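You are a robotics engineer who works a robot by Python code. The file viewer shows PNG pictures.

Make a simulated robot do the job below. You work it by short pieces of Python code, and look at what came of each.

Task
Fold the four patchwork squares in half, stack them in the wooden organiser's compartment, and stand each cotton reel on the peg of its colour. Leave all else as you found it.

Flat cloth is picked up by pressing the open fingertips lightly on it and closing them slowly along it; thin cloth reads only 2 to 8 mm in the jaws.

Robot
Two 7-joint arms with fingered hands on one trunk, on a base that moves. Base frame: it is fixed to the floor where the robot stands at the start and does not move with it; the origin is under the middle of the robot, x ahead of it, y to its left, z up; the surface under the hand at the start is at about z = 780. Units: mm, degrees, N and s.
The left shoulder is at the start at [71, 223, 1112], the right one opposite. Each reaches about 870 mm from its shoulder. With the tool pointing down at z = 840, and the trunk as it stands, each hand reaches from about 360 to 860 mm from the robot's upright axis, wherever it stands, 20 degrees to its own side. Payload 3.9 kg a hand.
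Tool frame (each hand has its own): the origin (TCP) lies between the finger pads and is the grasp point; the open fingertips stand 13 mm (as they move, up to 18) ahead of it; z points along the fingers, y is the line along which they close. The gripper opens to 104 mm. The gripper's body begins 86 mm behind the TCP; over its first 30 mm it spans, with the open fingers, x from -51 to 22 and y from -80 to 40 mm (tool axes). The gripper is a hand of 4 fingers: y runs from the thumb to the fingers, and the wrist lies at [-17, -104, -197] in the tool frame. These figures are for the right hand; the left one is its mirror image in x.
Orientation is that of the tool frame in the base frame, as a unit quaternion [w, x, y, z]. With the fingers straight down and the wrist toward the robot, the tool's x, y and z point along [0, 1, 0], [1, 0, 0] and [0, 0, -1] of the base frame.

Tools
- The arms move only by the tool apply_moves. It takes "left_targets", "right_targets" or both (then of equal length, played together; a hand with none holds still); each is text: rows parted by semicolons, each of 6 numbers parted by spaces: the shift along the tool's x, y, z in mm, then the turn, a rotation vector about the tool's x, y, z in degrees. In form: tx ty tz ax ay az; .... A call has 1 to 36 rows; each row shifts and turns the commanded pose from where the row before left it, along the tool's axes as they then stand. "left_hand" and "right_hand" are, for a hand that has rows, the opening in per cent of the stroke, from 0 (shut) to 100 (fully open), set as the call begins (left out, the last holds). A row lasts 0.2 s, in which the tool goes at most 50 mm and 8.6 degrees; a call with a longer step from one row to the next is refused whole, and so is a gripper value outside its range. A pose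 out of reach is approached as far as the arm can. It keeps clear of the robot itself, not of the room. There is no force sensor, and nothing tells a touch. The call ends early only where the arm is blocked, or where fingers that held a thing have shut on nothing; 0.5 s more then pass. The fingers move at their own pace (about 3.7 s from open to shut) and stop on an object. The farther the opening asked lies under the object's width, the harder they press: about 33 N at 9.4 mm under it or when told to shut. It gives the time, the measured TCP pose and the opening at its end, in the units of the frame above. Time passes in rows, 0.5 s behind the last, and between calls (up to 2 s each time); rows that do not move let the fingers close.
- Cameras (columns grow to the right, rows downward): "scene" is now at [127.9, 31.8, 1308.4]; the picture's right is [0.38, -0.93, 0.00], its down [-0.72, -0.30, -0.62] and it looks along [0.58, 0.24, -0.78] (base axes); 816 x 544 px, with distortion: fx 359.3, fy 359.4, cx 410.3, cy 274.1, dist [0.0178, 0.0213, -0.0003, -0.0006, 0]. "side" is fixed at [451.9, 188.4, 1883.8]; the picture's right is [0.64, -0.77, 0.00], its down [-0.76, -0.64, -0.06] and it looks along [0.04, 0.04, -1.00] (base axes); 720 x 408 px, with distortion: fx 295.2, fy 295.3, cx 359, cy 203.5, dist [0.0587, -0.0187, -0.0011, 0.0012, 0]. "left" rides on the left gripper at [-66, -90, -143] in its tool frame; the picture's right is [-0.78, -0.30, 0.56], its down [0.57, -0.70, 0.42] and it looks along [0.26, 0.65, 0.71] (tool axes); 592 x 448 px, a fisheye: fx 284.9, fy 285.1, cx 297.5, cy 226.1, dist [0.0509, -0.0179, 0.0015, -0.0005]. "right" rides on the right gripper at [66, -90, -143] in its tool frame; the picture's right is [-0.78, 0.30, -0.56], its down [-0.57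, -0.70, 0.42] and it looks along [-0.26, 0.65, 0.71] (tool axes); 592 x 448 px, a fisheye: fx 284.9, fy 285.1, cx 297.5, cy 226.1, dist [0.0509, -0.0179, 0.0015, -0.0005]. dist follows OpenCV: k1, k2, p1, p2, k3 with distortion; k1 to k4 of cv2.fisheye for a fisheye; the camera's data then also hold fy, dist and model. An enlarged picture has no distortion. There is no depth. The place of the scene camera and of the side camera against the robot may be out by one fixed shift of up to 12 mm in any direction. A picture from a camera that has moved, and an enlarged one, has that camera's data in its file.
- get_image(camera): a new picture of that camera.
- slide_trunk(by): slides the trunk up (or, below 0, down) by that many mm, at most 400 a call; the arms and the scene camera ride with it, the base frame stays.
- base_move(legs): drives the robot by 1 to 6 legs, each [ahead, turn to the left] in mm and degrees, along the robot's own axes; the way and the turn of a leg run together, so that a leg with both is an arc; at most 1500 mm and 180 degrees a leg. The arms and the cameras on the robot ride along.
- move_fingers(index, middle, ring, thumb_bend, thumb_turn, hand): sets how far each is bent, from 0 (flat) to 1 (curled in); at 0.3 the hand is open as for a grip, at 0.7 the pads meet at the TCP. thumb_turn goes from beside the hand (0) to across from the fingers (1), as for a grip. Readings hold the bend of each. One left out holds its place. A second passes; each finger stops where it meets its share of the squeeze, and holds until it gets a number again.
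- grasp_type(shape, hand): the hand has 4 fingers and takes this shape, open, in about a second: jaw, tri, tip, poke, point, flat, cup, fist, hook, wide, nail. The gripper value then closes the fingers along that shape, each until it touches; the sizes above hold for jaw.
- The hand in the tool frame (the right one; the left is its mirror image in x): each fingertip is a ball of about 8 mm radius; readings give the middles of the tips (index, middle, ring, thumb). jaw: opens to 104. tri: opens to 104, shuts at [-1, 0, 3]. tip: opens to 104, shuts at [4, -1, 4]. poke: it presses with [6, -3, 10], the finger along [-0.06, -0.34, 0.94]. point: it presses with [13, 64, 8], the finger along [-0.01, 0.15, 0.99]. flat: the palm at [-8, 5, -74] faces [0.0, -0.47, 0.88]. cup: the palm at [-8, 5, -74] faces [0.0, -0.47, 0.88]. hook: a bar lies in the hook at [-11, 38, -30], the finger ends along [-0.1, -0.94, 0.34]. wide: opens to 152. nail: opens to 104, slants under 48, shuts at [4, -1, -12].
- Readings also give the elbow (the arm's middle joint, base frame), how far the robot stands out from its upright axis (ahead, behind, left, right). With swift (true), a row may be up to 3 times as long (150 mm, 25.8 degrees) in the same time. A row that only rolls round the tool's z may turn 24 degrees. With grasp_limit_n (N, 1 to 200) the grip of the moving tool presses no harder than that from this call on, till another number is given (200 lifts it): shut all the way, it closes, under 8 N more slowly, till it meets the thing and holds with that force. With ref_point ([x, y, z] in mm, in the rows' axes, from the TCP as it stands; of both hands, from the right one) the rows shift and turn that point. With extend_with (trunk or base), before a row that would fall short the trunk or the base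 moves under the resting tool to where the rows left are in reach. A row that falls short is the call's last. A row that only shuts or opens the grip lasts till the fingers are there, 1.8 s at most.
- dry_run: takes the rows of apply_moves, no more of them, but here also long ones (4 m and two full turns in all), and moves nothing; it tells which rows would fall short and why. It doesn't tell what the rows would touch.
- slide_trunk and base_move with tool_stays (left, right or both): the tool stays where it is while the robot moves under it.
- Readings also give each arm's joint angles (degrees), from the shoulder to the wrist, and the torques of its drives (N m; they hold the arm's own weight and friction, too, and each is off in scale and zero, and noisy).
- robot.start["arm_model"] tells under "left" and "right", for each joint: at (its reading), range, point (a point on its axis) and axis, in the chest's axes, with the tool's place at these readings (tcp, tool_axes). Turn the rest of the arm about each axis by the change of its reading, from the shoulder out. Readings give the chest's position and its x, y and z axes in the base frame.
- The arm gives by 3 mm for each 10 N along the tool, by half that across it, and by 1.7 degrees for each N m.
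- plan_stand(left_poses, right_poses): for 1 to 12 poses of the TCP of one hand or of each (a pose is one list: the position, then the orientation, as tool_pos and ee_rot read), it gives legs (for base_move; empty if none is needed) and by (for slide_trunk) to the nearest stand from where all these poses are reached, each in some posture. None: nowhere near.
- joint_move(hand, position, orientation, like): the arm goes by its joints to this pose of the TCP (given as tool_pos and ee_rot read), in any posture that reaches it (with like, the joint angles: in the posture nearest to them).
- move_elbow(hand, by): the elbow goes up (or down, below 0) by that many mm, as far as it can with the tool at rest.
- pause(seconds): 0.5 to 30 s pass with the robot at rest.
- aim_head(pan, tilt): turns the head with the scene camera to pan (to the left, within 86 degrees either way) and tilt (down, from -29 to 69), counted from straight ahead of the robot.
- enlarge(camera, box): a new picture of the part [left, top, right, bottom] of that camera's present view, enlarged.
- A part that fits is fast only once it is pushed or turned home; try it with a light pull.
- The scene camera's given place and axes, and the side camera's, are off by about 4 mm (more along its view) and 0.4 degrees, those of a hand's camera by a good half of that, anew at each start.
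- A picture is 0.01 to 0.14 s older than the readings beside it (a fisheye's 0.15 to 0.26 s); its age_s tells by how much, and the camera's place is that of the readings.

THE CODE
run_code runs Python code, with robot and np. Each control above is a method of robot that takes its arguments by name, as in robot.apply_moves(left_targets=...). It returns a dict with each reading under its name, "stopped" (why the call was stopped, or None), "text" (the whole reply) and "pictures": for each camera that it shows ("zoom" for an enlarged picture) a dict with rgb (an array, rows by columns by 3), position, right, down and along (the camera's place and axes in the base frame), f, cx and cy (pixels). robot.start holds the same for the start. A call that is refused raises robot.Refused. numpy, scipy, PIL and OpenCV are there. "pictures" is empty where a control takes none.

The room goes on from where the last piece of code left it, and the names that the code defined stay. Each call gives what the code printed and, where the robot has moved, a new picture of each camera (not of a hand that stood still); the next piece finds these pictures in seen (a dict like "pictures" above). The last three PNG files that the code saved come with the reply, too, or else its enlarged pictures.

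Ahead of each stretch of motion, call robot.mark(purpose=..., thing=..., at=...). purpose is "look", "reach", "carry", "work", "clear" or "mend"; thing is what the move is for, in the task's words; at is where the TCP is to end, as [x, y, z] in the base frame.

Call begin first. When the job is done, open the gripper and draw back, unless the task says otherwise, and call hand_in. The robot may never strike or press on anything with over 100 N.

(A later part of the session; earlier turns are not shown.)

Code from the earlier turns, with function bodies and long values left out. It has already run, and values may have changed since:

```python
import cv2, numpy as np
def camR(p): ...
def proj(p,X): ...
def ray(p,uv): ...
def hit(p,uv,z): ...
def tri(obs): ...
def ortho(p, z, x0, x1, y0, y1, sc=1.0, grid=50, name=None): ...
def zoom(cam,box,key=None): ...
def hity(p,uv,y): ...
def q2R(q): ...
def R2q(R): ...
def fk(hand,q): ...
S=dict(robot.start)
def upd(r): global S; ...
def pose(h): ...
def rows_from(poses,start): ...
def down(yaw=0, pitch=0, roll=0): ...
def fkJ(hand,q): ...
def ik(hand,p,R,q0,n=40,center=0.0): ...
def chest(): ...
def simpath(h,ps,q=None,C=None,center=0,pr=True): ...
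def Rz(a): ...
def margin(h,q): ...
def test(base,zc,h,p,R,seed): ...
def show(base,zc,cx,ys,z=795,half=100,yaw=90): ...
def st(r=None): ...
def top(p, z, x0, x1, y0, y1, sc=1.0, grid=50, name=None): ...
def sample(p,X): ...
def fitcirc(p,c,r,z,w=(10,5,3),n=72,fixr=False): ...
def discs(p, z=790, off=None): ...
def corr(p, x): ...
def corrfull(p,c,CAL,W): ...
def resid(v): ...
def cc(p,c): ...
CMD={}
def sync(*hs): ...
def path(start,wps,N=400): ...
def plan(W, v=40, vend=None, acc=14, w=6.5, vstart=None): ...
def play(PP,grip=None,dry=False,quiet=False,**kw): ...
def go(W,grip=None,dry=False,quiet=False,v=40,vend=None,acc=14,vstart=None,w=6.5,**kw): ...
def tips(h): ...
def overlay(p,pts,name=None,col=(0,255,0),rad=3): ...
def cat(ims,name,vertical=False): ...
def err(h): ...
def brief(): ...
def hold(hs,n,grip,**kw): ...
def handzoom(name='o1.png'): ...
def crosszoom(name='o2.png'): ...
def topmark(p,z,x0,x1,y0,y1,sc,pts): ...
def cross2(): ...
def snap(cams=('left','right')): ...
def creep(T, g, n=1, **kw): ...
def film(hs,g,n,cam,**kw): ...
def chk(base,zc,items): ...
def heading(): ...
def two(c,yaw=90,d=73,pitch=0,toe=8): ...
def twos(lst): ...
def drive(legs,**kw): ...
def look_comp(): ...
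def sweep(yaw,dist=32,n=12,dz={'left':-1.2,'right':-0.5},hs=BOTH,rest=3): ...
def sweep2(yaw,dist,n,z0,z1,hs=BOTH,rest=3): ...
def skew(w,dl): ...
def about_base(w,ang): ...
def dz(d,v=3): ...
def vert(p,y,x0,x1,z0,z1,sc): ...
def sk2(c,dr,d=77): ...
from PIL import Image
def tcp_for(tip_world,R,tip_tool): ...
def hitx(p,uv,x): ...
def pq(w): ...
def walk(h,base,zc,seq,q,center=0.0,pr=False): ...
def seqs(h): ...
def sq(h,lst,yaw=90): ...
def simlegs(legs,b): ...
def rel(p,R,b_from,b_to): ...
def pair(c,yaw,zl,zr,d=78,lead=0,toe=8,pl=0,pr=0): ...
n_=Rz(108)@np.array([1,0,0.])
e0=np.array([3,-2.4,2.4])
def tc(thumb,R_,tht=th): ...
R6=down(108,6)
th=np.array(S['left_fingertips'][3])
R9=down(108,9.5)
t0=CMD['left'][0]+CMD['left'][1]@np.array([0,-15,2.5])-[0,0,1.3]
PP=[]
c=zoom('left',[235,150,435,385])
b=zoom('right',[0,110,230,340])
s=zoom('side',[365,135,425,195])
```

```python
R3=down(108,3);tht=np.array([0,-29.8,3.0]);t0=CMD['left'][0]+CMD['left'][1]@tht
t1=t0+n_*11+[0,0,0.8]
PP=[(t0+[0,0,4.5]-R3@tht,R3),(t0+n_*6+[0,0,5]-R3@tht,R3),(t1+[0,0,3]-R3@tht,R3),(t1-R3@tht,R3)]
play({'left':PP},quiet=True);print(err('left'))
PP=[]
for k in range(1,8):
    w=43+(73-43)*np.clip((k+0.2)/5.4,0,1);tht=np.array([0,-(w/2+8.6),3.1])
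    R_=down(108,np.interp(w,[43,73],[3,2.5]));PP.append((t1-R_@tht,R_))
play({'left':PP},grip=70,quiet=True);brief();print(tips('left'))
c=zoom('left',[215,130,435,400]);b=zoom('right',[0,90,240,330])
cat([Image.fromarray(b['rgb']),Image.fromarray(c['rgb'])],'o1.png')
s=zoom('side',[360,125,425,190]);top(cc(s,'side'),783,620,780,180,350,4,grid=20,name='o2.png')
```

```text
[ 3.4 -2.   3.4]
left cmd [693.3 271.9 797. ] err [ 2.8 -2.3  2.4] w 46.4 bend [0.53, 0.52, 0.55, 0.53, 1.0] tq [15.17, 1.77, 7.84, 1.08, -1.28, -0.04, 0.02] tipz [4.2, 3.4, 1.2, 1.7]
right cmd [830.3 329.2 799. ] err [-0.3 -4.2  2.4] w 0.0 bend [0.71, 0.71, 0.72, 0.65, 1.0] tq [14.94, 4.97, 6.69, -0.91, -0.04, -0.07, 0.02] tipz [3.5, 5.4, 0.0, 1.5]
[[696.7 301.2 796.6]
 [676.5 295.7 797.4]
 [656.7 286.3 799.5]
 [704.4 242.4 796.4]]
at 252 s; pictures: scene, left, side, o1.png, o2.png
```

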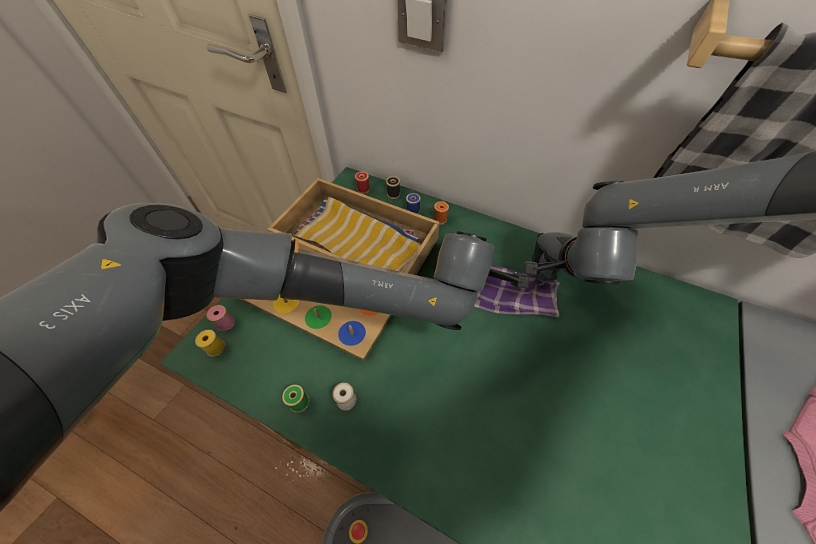

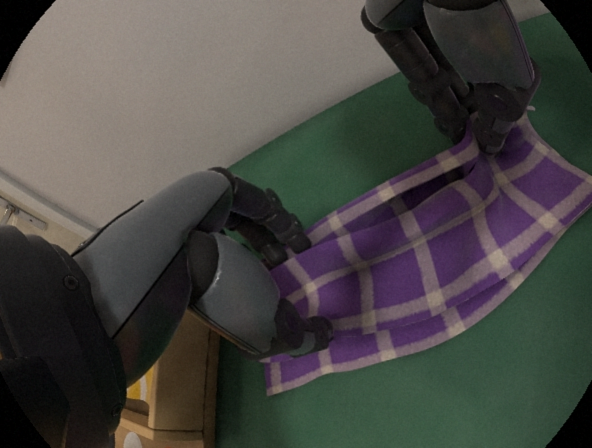

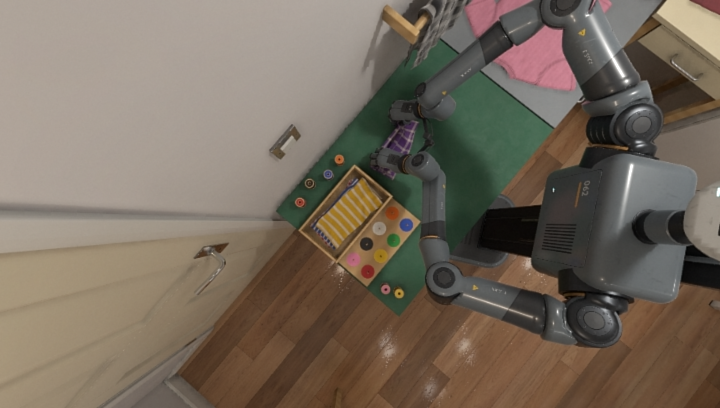

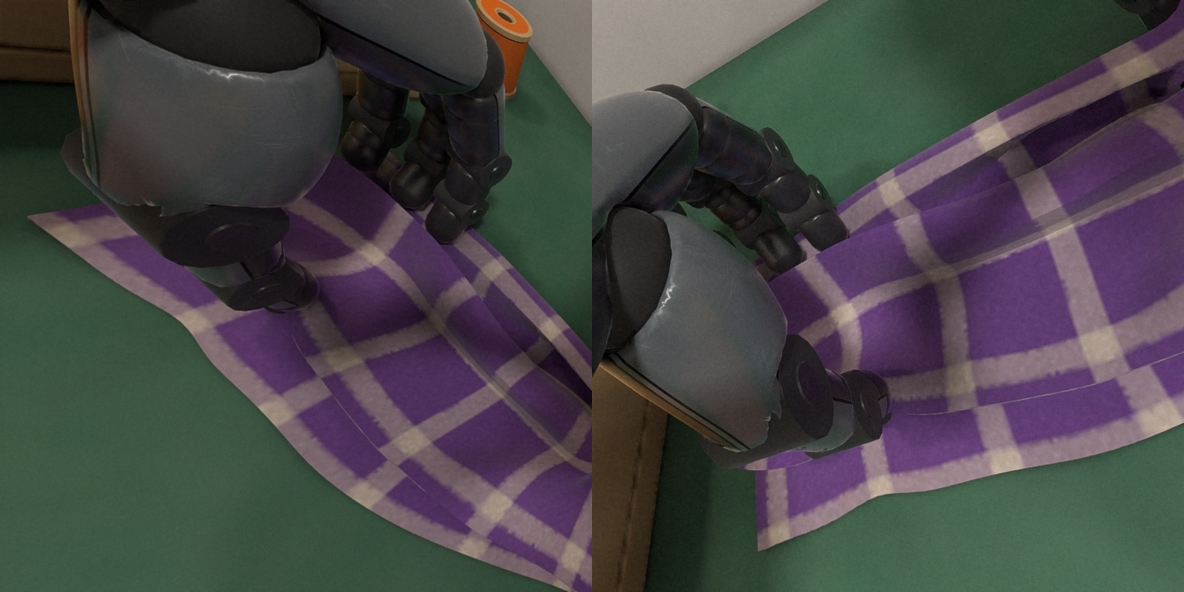

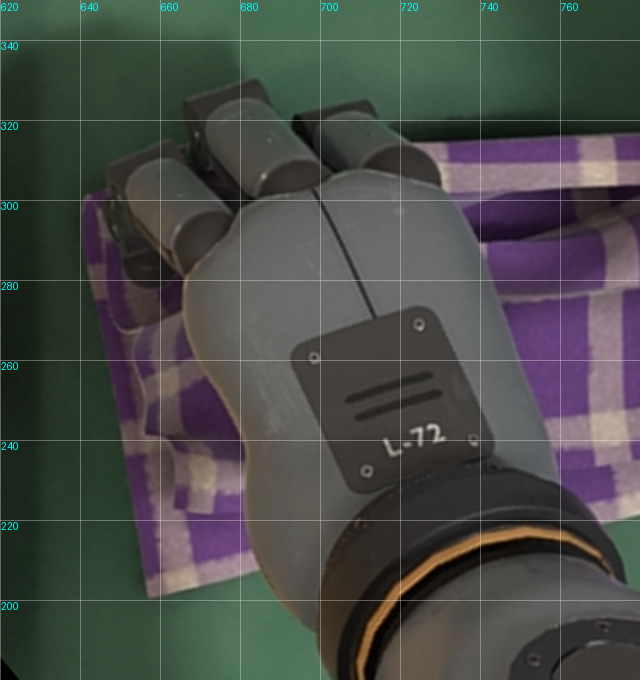

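```python
r=robot.get_image(camera='left');print(r['text'][:1500])
print([k for k in r.keys()])
```

```text
taken
['stopped', 'text', 'taken', 'pictures']
at 252 s; pictures: none, as the robot has not moved
```

```python
p0,R_=CMD['left']
r=play({'left':[(p0-n_*1.0*k+[0,0,-0.3],R_) for k in range(1,7)]},grip=72,quiet=True);brief();print(tips('left'),r['stopped'])
c=zoom('left',[215,130,435,400]);b=zoom('right',[0,90,240,330])
cat([Image.fromarray(b['rgb']),Image.fromarray(c['rgb'])],'o1.png')
s=zoom('side',[360,125,425,190]);top(cc(s,'side'),783,620,780,180,350,4,grid=20,name='o2.png')
```

```text
left cmd [695.1 266.2 796.7] err [ 3.  -2.5  2.8] w 77.4 bend [0.42, 0.41, 0.42, 0.39, 0.99] tq [15.18, 1.51, 7.75, 1.81, -0.92, -0.08, -0.06] tipz [4.6, 4.2, 1.7, 2.5]
right cmd [830.3 329.2 799. ] err [-0.4 -4.2  2.5] w 0.0 bend [0.71, 0.71, 0.72, 0.65, 1.0] tq [14.39, 4.34, 6.61, -1.09, -0.03, -0.13, 0.12] tipz [3.5, 5.4, 0.0, 1.5]
[[695.1 309.  796.9]
 [673.9 304.1 797.4]
 [653.8 296.2 799.9]
 [713.1 217.7 794.7]] None
at 253 s; pictures: scene, left, side, o1.png, o2.png
```

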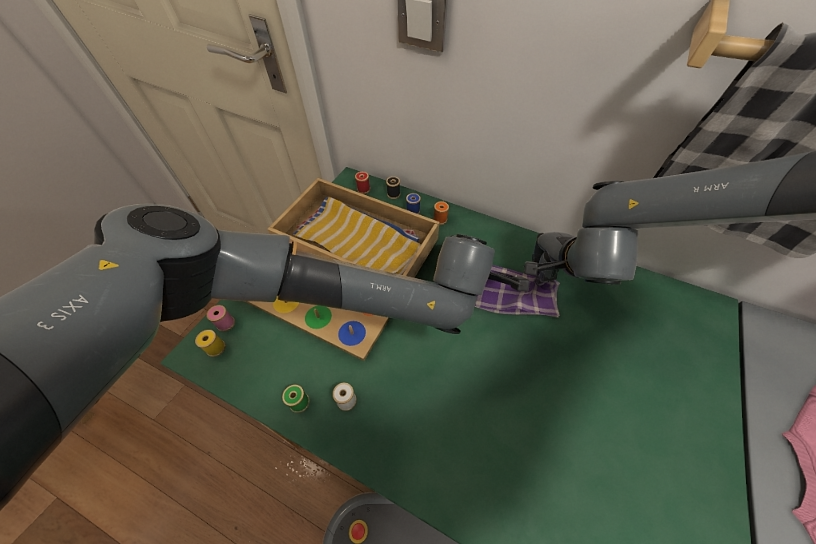

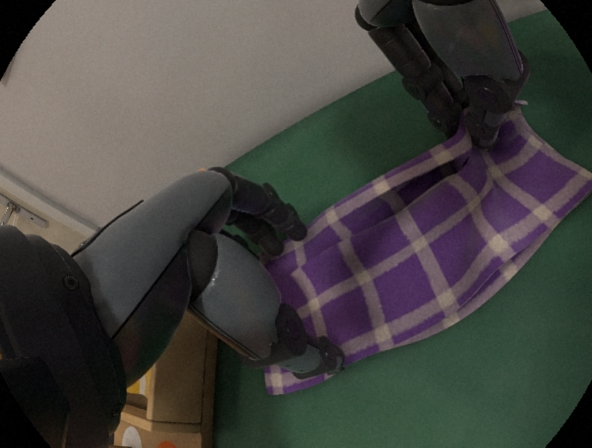

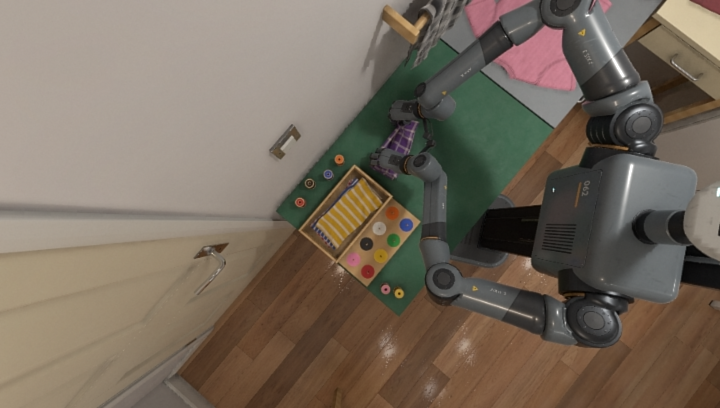

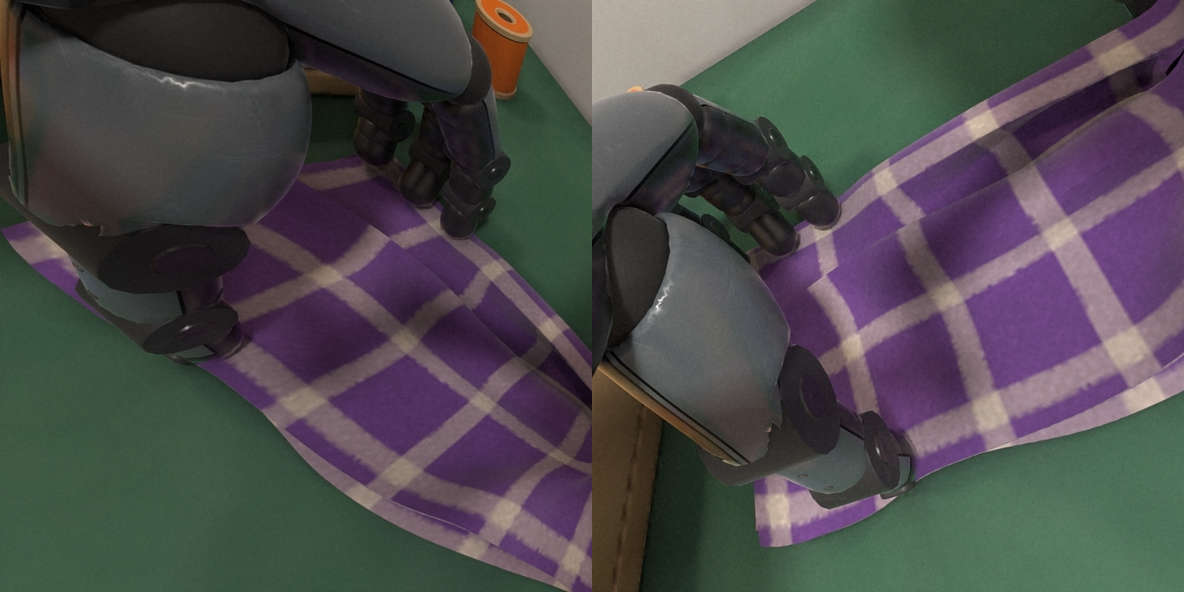

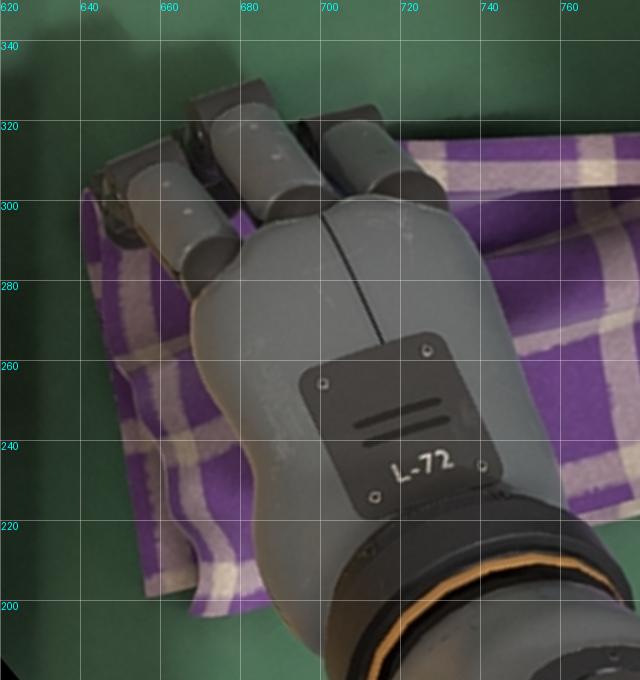

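```python
tht=np.array(S['left_fingertips'][3]);t0=CMD['left'][0]+CMD['left'][1]@tht
PP=[]
for k,(d,pt,z) in enumerate([(0,7,0),(1,11,0),(5,13,-0.2),(10,14,-0.6),(15,14,-1),(20,14,-1.2),(25,14,-1.2),(28,14,-1.2)]):
    R_=down(108,pt);PP.append((t0-n_*d+[0,0,z]-R_@tht,R_))
play({'left':PP},quiet=True);brief();print(tips('left'))
c=zoom('left',[215,130,435,400]);b=zoom('right',[0,90,240,330])
cat([Image.fromarray(b['rgb']),Image.fromarray(c['rgb'])],'o1.png')
s=zoom('side',[360,125,425,190]);top(cc(s,'side'),783,620,780,170,340,4,grid=20,name='o2.png')
top(cc(b,'right'),783,620,780,170,340,4,grid=20,name='o3.png')
```

```text
left cmd [704.4 237.8 805.1] err [ 2.7 -0.8  3.6] w 75.5 bend [0.41, 0.42, 0.41, 0.41, 0.99] tq [12.08, 1.19, 5.68, 2.84, -0.25, -0.04, -0.14] tipz [3.9, 4.2, 1.7, 2.7]
right cmd [830.3 329.2 799. ] err [-0.4 -4.1  2.3] w 0.0 bend [0.71, 0.71, 0.72, 0.65, 1.0] tq [15.01, 4.86, 6.32, -1.28, -0.09, -0.02, 0.08] tipz [3.5, 5.4, 0.0, 1.5]
[[703.6 282.4 815.7]
 [683.  277.  815.7]
 [663.1 268.6 817.9]
 [720.7 195.1 794.9]]
at 256 s; pictures: scene, left, side, o1.png, o2.png, o3.png
```

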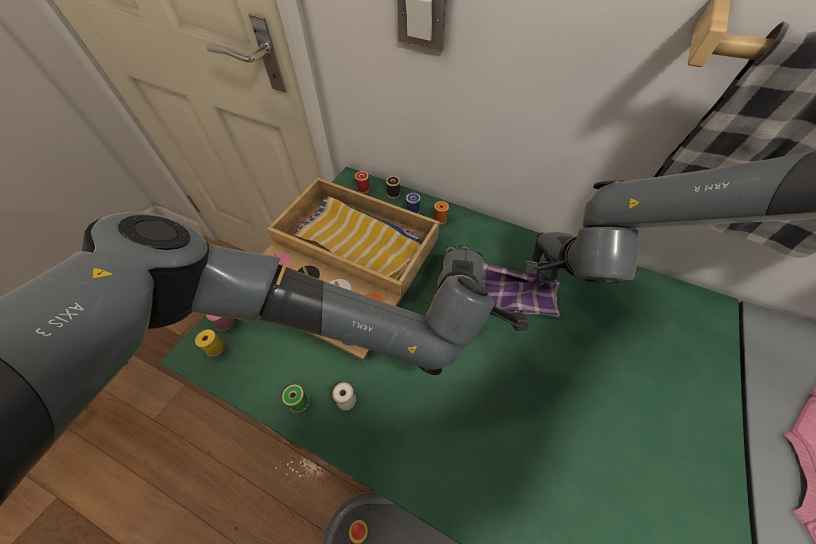

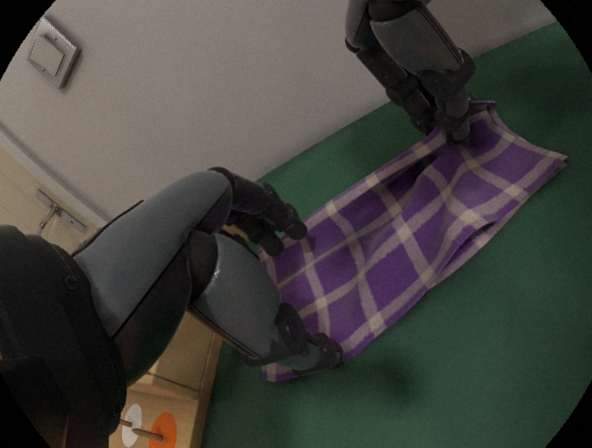

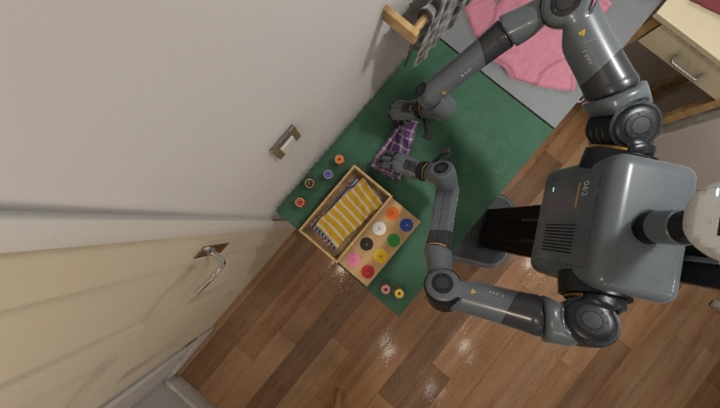

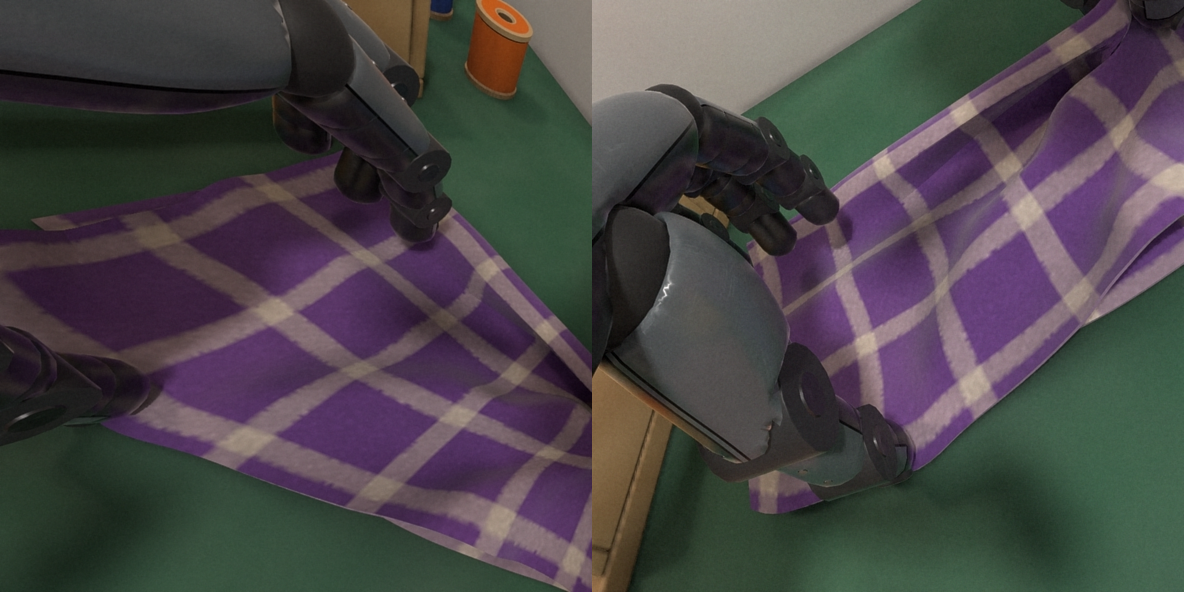

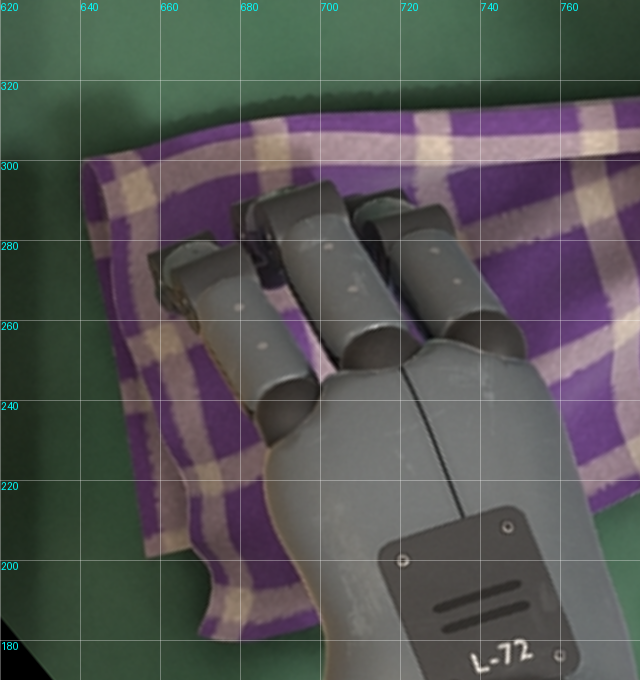

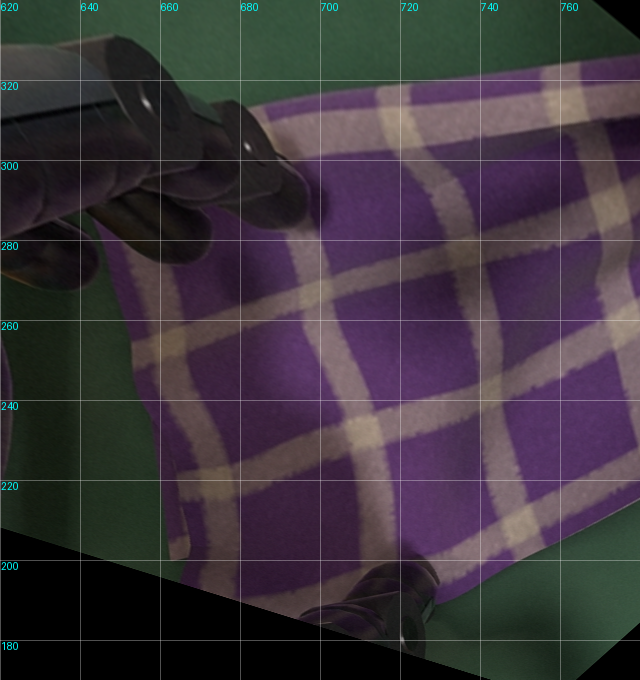

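```python
import inspect
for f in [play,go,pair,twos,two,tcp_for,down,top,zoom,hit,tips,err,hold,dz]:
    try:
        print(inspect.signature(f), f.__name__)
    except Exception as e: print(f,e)
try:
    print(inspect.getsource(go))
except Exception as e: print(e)
print(pose('left')[0],pose('right')[0]); print(tips('left')); print(tips('right')); print(CMD)
p=zoom('side',[360,100,470,200])
im1=top(p,782,600,920,130,420,3,name='a.png')
p2=robot.get_image(camera='scene')['pictures']['scene']
Image.fromarray(p2['rgb']).save('b.png')
p3=robot.get_image(camera='left')['pictures']['left']
Image.fromarray(p3['rgb']).resize((1184,896)).save('c.png')
```

```text
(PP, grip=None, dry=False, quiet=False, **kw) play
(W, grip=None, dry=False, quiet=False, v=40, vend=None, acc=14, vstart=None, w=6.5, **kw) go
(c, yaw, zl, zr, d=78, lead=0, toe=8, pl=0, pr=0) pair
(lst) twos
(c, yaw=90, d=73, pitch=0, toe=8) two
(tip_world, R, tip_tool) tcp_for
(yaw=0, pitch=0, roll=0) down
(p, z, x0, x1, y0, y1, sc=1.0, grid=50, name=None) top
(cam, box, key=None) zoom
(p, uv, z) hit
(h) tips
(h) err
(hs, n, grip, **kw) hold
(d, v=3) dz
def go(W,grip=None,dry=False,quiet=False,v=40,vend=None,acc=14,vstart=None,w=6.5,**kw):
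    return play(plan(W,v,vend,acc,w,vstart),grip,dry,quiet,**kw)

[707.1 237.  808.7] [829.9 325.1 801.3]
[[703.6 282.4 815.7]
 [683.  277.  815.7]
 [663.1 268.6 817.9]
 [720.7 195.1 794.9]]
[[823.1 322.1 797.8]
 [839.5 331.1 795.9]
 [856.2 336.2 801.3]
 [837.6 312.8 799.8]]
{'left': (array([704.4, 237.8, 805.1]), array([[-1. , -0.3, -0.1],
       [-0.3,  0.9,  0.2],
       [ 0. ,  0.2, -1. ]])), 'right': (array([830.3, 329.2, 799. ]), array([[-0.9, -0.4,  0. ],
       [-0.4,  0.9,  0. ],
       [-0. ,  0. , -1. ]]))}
at 256 s; pictures: a.png, b.png, c.png
```

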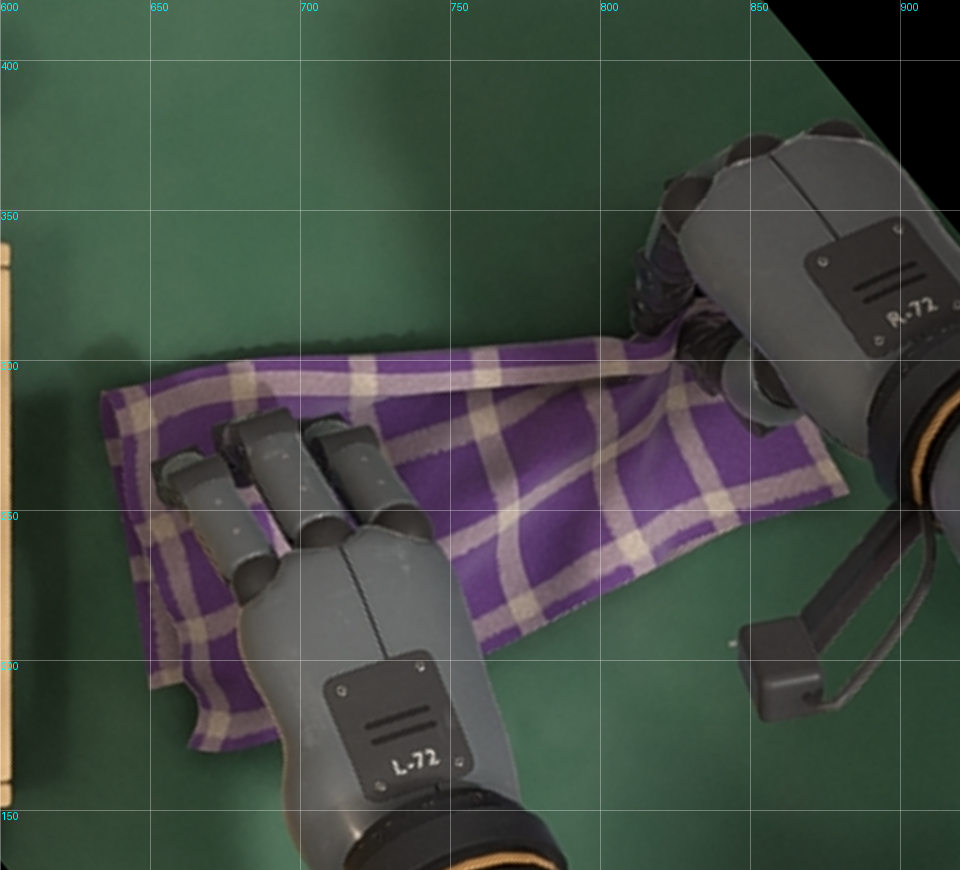

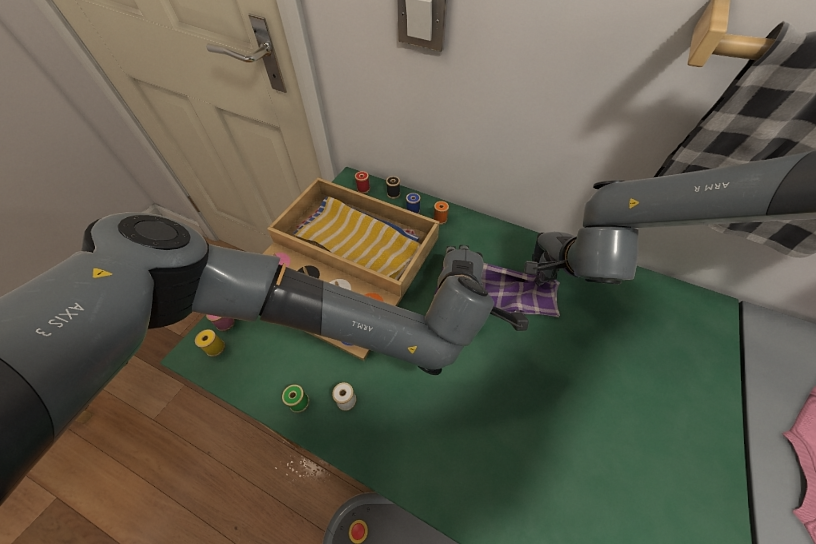

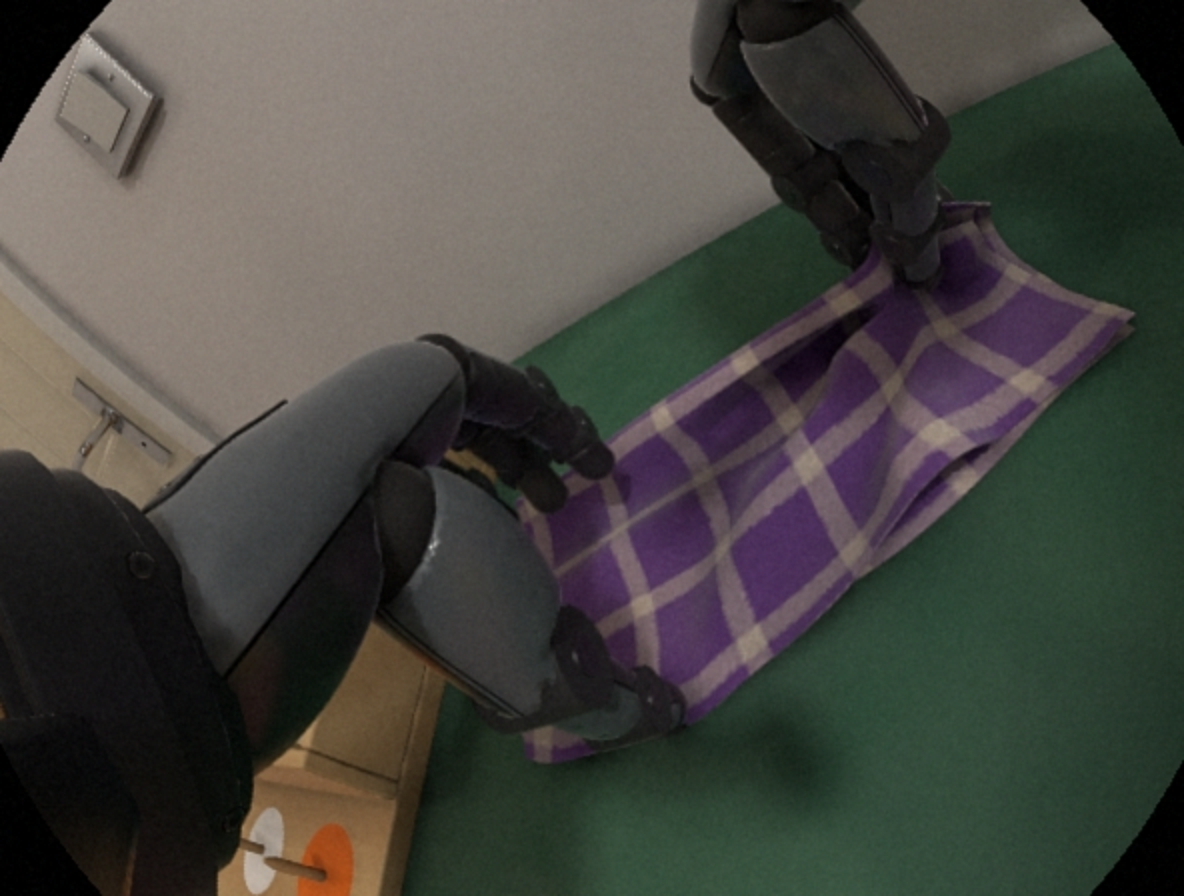

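```python
R0=down(108,0.6)
thumb=np.array([700.5,263.0,0])
tcp=thumb+31.5*n_
cmd=np.array([tcp[0]-3,tcp[1]+2.4,803.0])
robot.mark(purpose='mend',thing='purple patchwork square',at=[float(v) for v in cmd])
c0,Rc=CMD['left']
go({'left':[(c0+[0,0,8],Rc)]},v=8,vend=8,quiet=True)
go({'left':[(c0+[-6,28,14],down(108,8)),(cmd+[0,0,11],R0),(cmd,R0)]},grip={'left':44},v=14,vend=4)
print(tips('left'),S['left_width'])
p=cc(zoom('side',[360,100,470,200]),'side')
im1=top(p,785,600,920,130,420,3,name='a.png')
```

```text
t 258.2 stopped None base [839.2, -288.2, 117.3] chest [839.1, -289.0, 1203.8]
  left [690.1, 293.6, 804.8] z [0.01, 0.02, -1.0] yaw 107.3 w 45.1 elb [484.8, -63.9, 1115.9] q [71.5, 15.9, -96.0, 78.5, 32.1, -58.0, 93.6]
  right [830.2, 324.8, 801.4] z [-0.02, -0.01, -1.0] yaw 113.7 w 0.0 elb [1094.0, 158.9, 1263.8] q [87.4, 70.6, -119.5, 100.1, -137.3, 29.4, -91.3]
  err left [ 2.3 -1.8  1.8] tips [[-10.5, 31.5, 4.2], [11.3, 30.1, 3.7], [31.7, 31.6, 0.9], [-0.3, -31.9, 2.7]]
[[690.8 326.9 801.4]
 [670.4 319.1 801.5]
 [650.5 314.4 804.1]
 [699.9 263.3 801.5]] 45.1
at 258 s; pictures: scene, left, side, a.png
```

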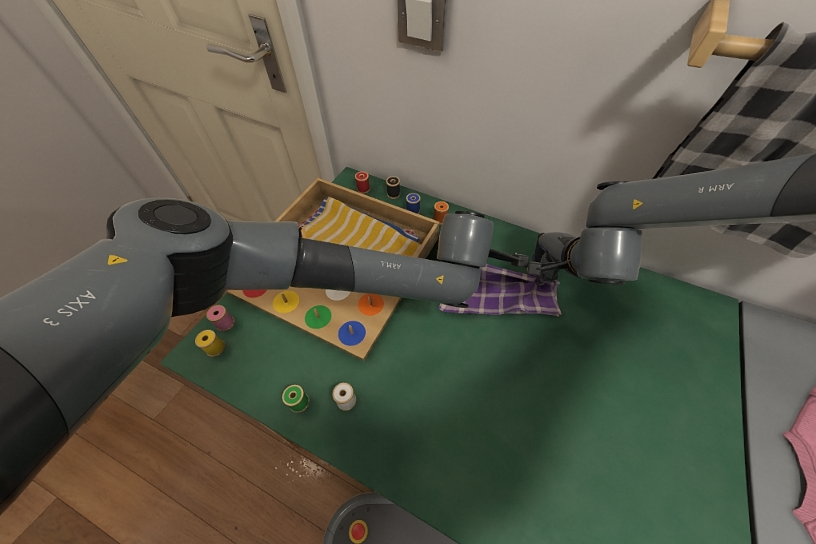

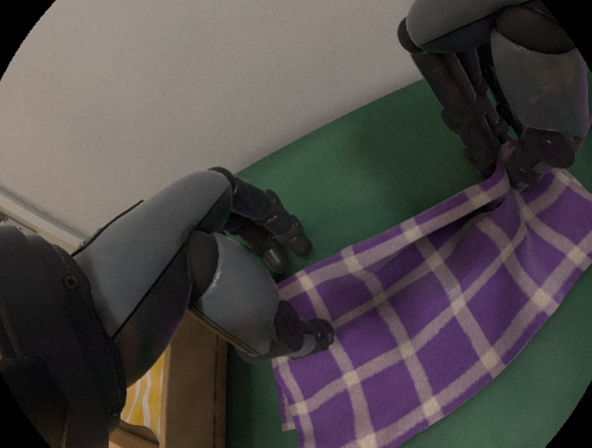

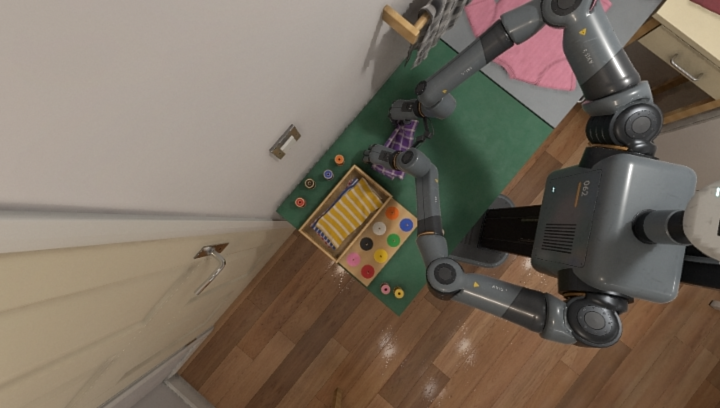

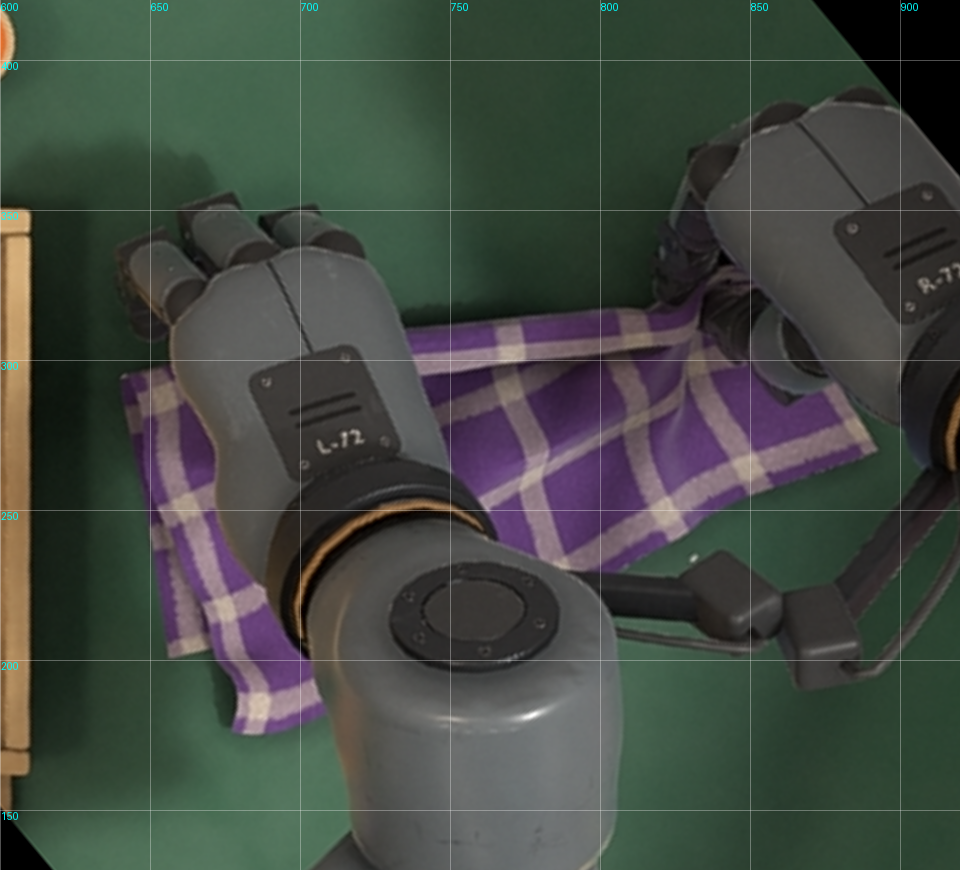

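```python
R1=down(102,-0.4)
u=Rz(102)@np.array([1,0,0.])
tcp=np.array([699.9,263.3,0])+31.9*u
cmd=np.array([tcp[0]-2.3,tcp[1]+1.8,794.5])
robot.mark(purpose='mend',thing='purple patchwork square',at=[float(v) for v in cmd])
cr=CMD['right'][0]
go({'left':[(cmd+[0,0,6],R1),(cmd,R1)],'right':[(cr,down(118)),(cr,down(119))]},v=6,vend=3)
print(tips('left'),S['left_width'])
pl_=robot.get_image(camera='left')['pictures']['left']
Image.fromarray(pl_['rgb'][180:448,220:520]).resize((1200,1072),Image.BICUBIC).save('c.png')
```

```text
t 259.3 stopped None base [839.2, -288.2, 117.3] chest [839.2, -289.4, 1203.8]
  left [694.5, 294.5, 798.5] z [0.0, -0.0, -1.0] yaw 102.0 w 45.4 elb [488.0, -61.9, 1117.1] q [71.8, 15.3, -96.4, 76.8, 34.4, -54.2, 87.5]
  right [830.1, 324.8, 801.4] z [0.0, 0.0, -1.0] yaw 118.6 w 0.0 elb [1092.0, 158.9, 1267.0] q [88.6, 70.3, -121.3, 99.5, -137.1, 26.3, -95.7]
  err left [ 3.5 -1.8  4. ] tips [[-10.5, 31.5, 4.2], [11.7, 31.2, 4.5], [31.7, 31.6, 0.9], [-0.3, -31.9, 2.7]]
  err right [-0.2 -4.4  2.4] tips [[7.4, -0.1, 3.5], [-11.2, 1.7, 5.4], [-28.5, -0.1, 0.0], [-2.3, -14.3, 1.5]]
[[698.2 327.5 794.2]
 [676.6 322.6 793.8]
 [656.9 318.8 797.3]
 [701.5 263.4 795.9]] 45.4
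at 259 s; pictures: scene, right, left, side, c.png
```

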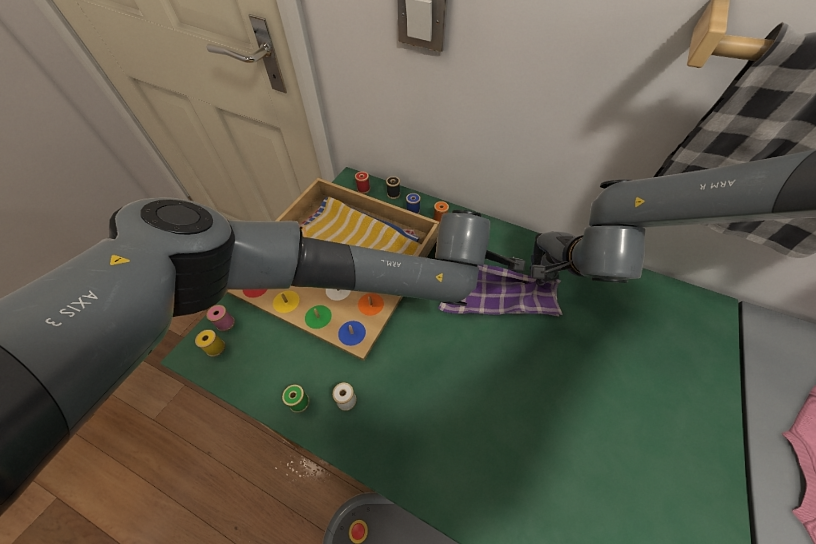

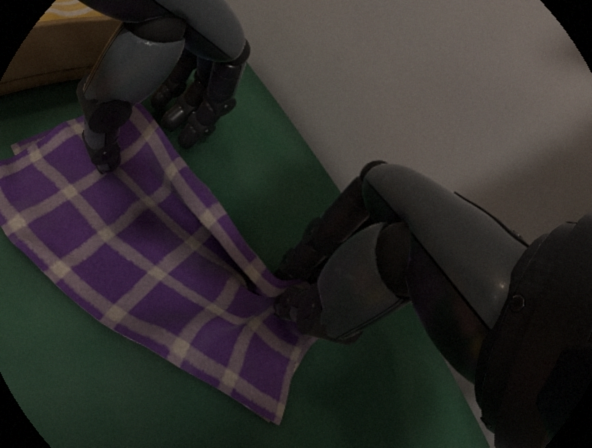

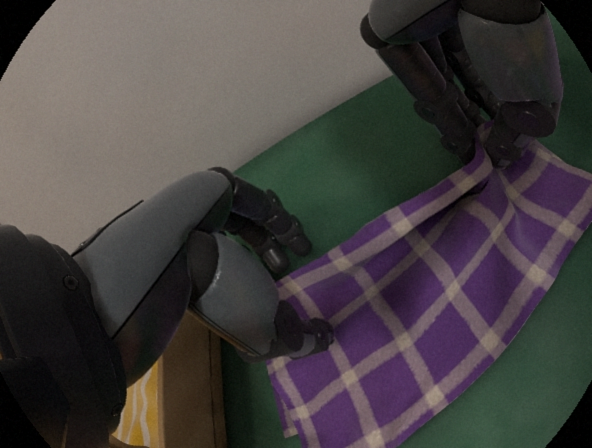

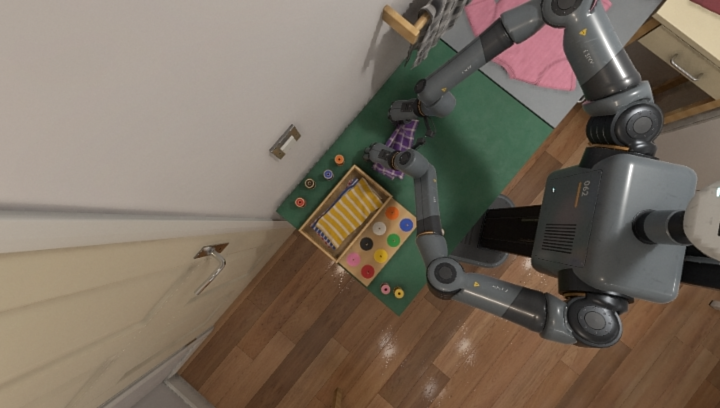

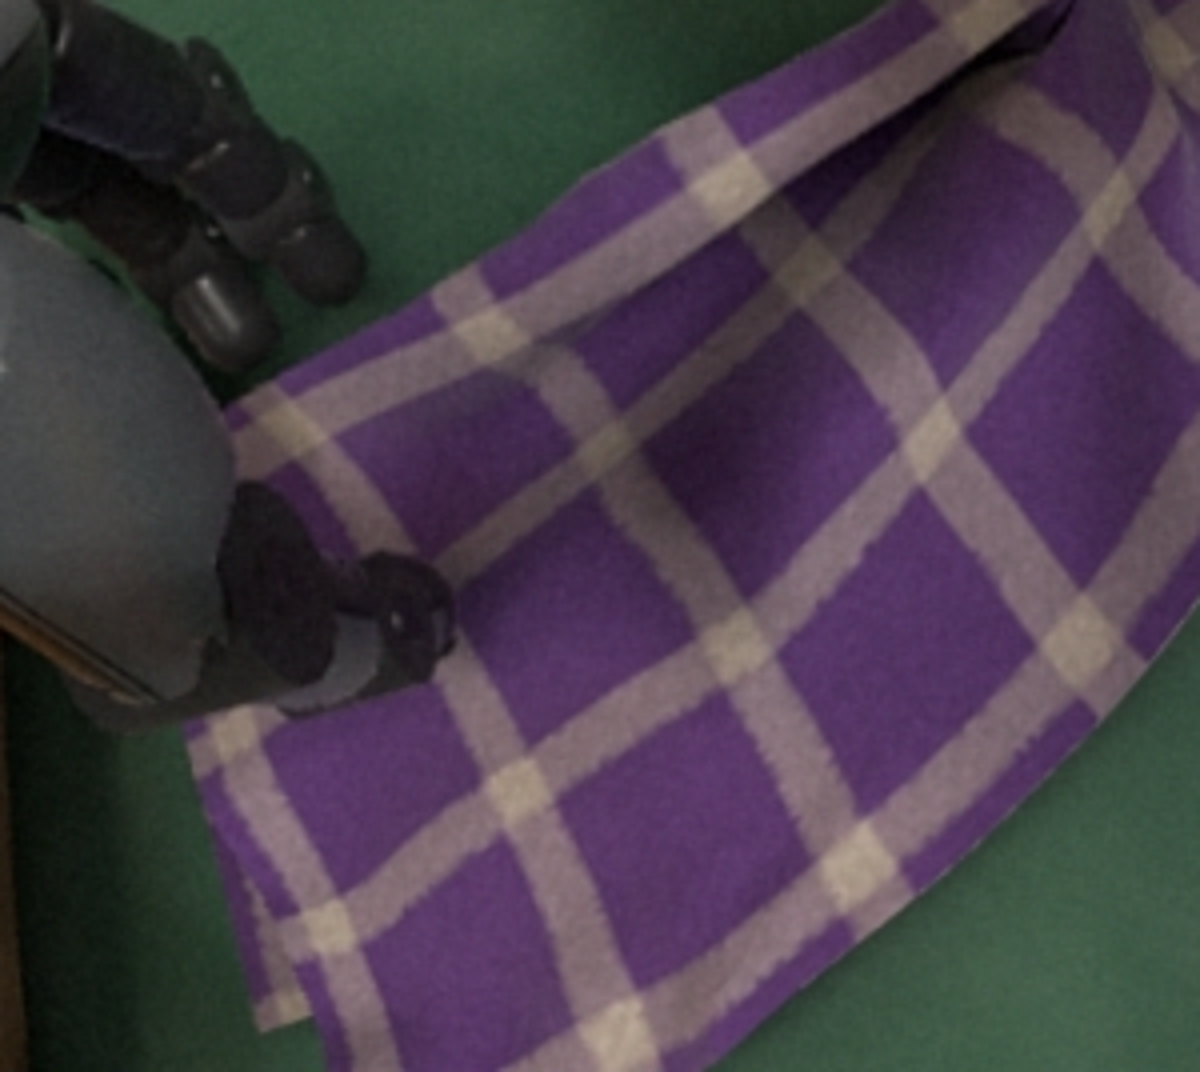

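```python
c0,Rc=CMD['left']
PP={'left':[(c0+np.array([-6,4,-0.8])*min(1,k/4),Rc) for k in range(1,6)]}
play(PP,grip={'left':18})
print(tips('left'),S['left_width'])
pl_=robot.get_image(camera='left')['pictures']['left']
Image.fromarray(pl_['rgb'][180:448,220:520]).resize((900,804),Image.BICUBIC).save('c.png')
p=cc(zoom('side',[360,100,470,200]),'side')
im1=top(p,783,600,920,130,420,3,name='a.png')
```

```text
t 260.8 stopped None base [839.2, -288.2, 117.3] chest [839.2, -289.4, 1204.2]
  left [688.5, 298.5, 797.9] z [0.01, -0.01, -1.0] yaw 102.1 w 17.0 elb [488.0, -61.1, 1120.0] q [72.5, 15.5, -97.2, 75.9, 35.6, -52.9, 87.4]
  right [830.2, 324.7, 801.6] z [0.0, 0.0, -1.0] yaw 119.1 w 0.0 elb [1092.0, 159.0, 1268.1] q [88.6, 70.4, -121.4, 99.5, -137.2, 25.9, -96.1]
  err left [ 3.5 -1.8  4.2] tips [[-8.0, 15.8, 4.8], [11.3, 16.4, 3.6], [31.7, 16.7, 0.4], [-0.3, -15.4, 1.4]]
[[693.1 315.6 793. ]
 [674.  312.2 794.1]
 [654.  308.2 797.2]
 [692.  283.5 796.6]] 17.0
at 261 s; pictures: scene, left, side, c.png, a.png
```

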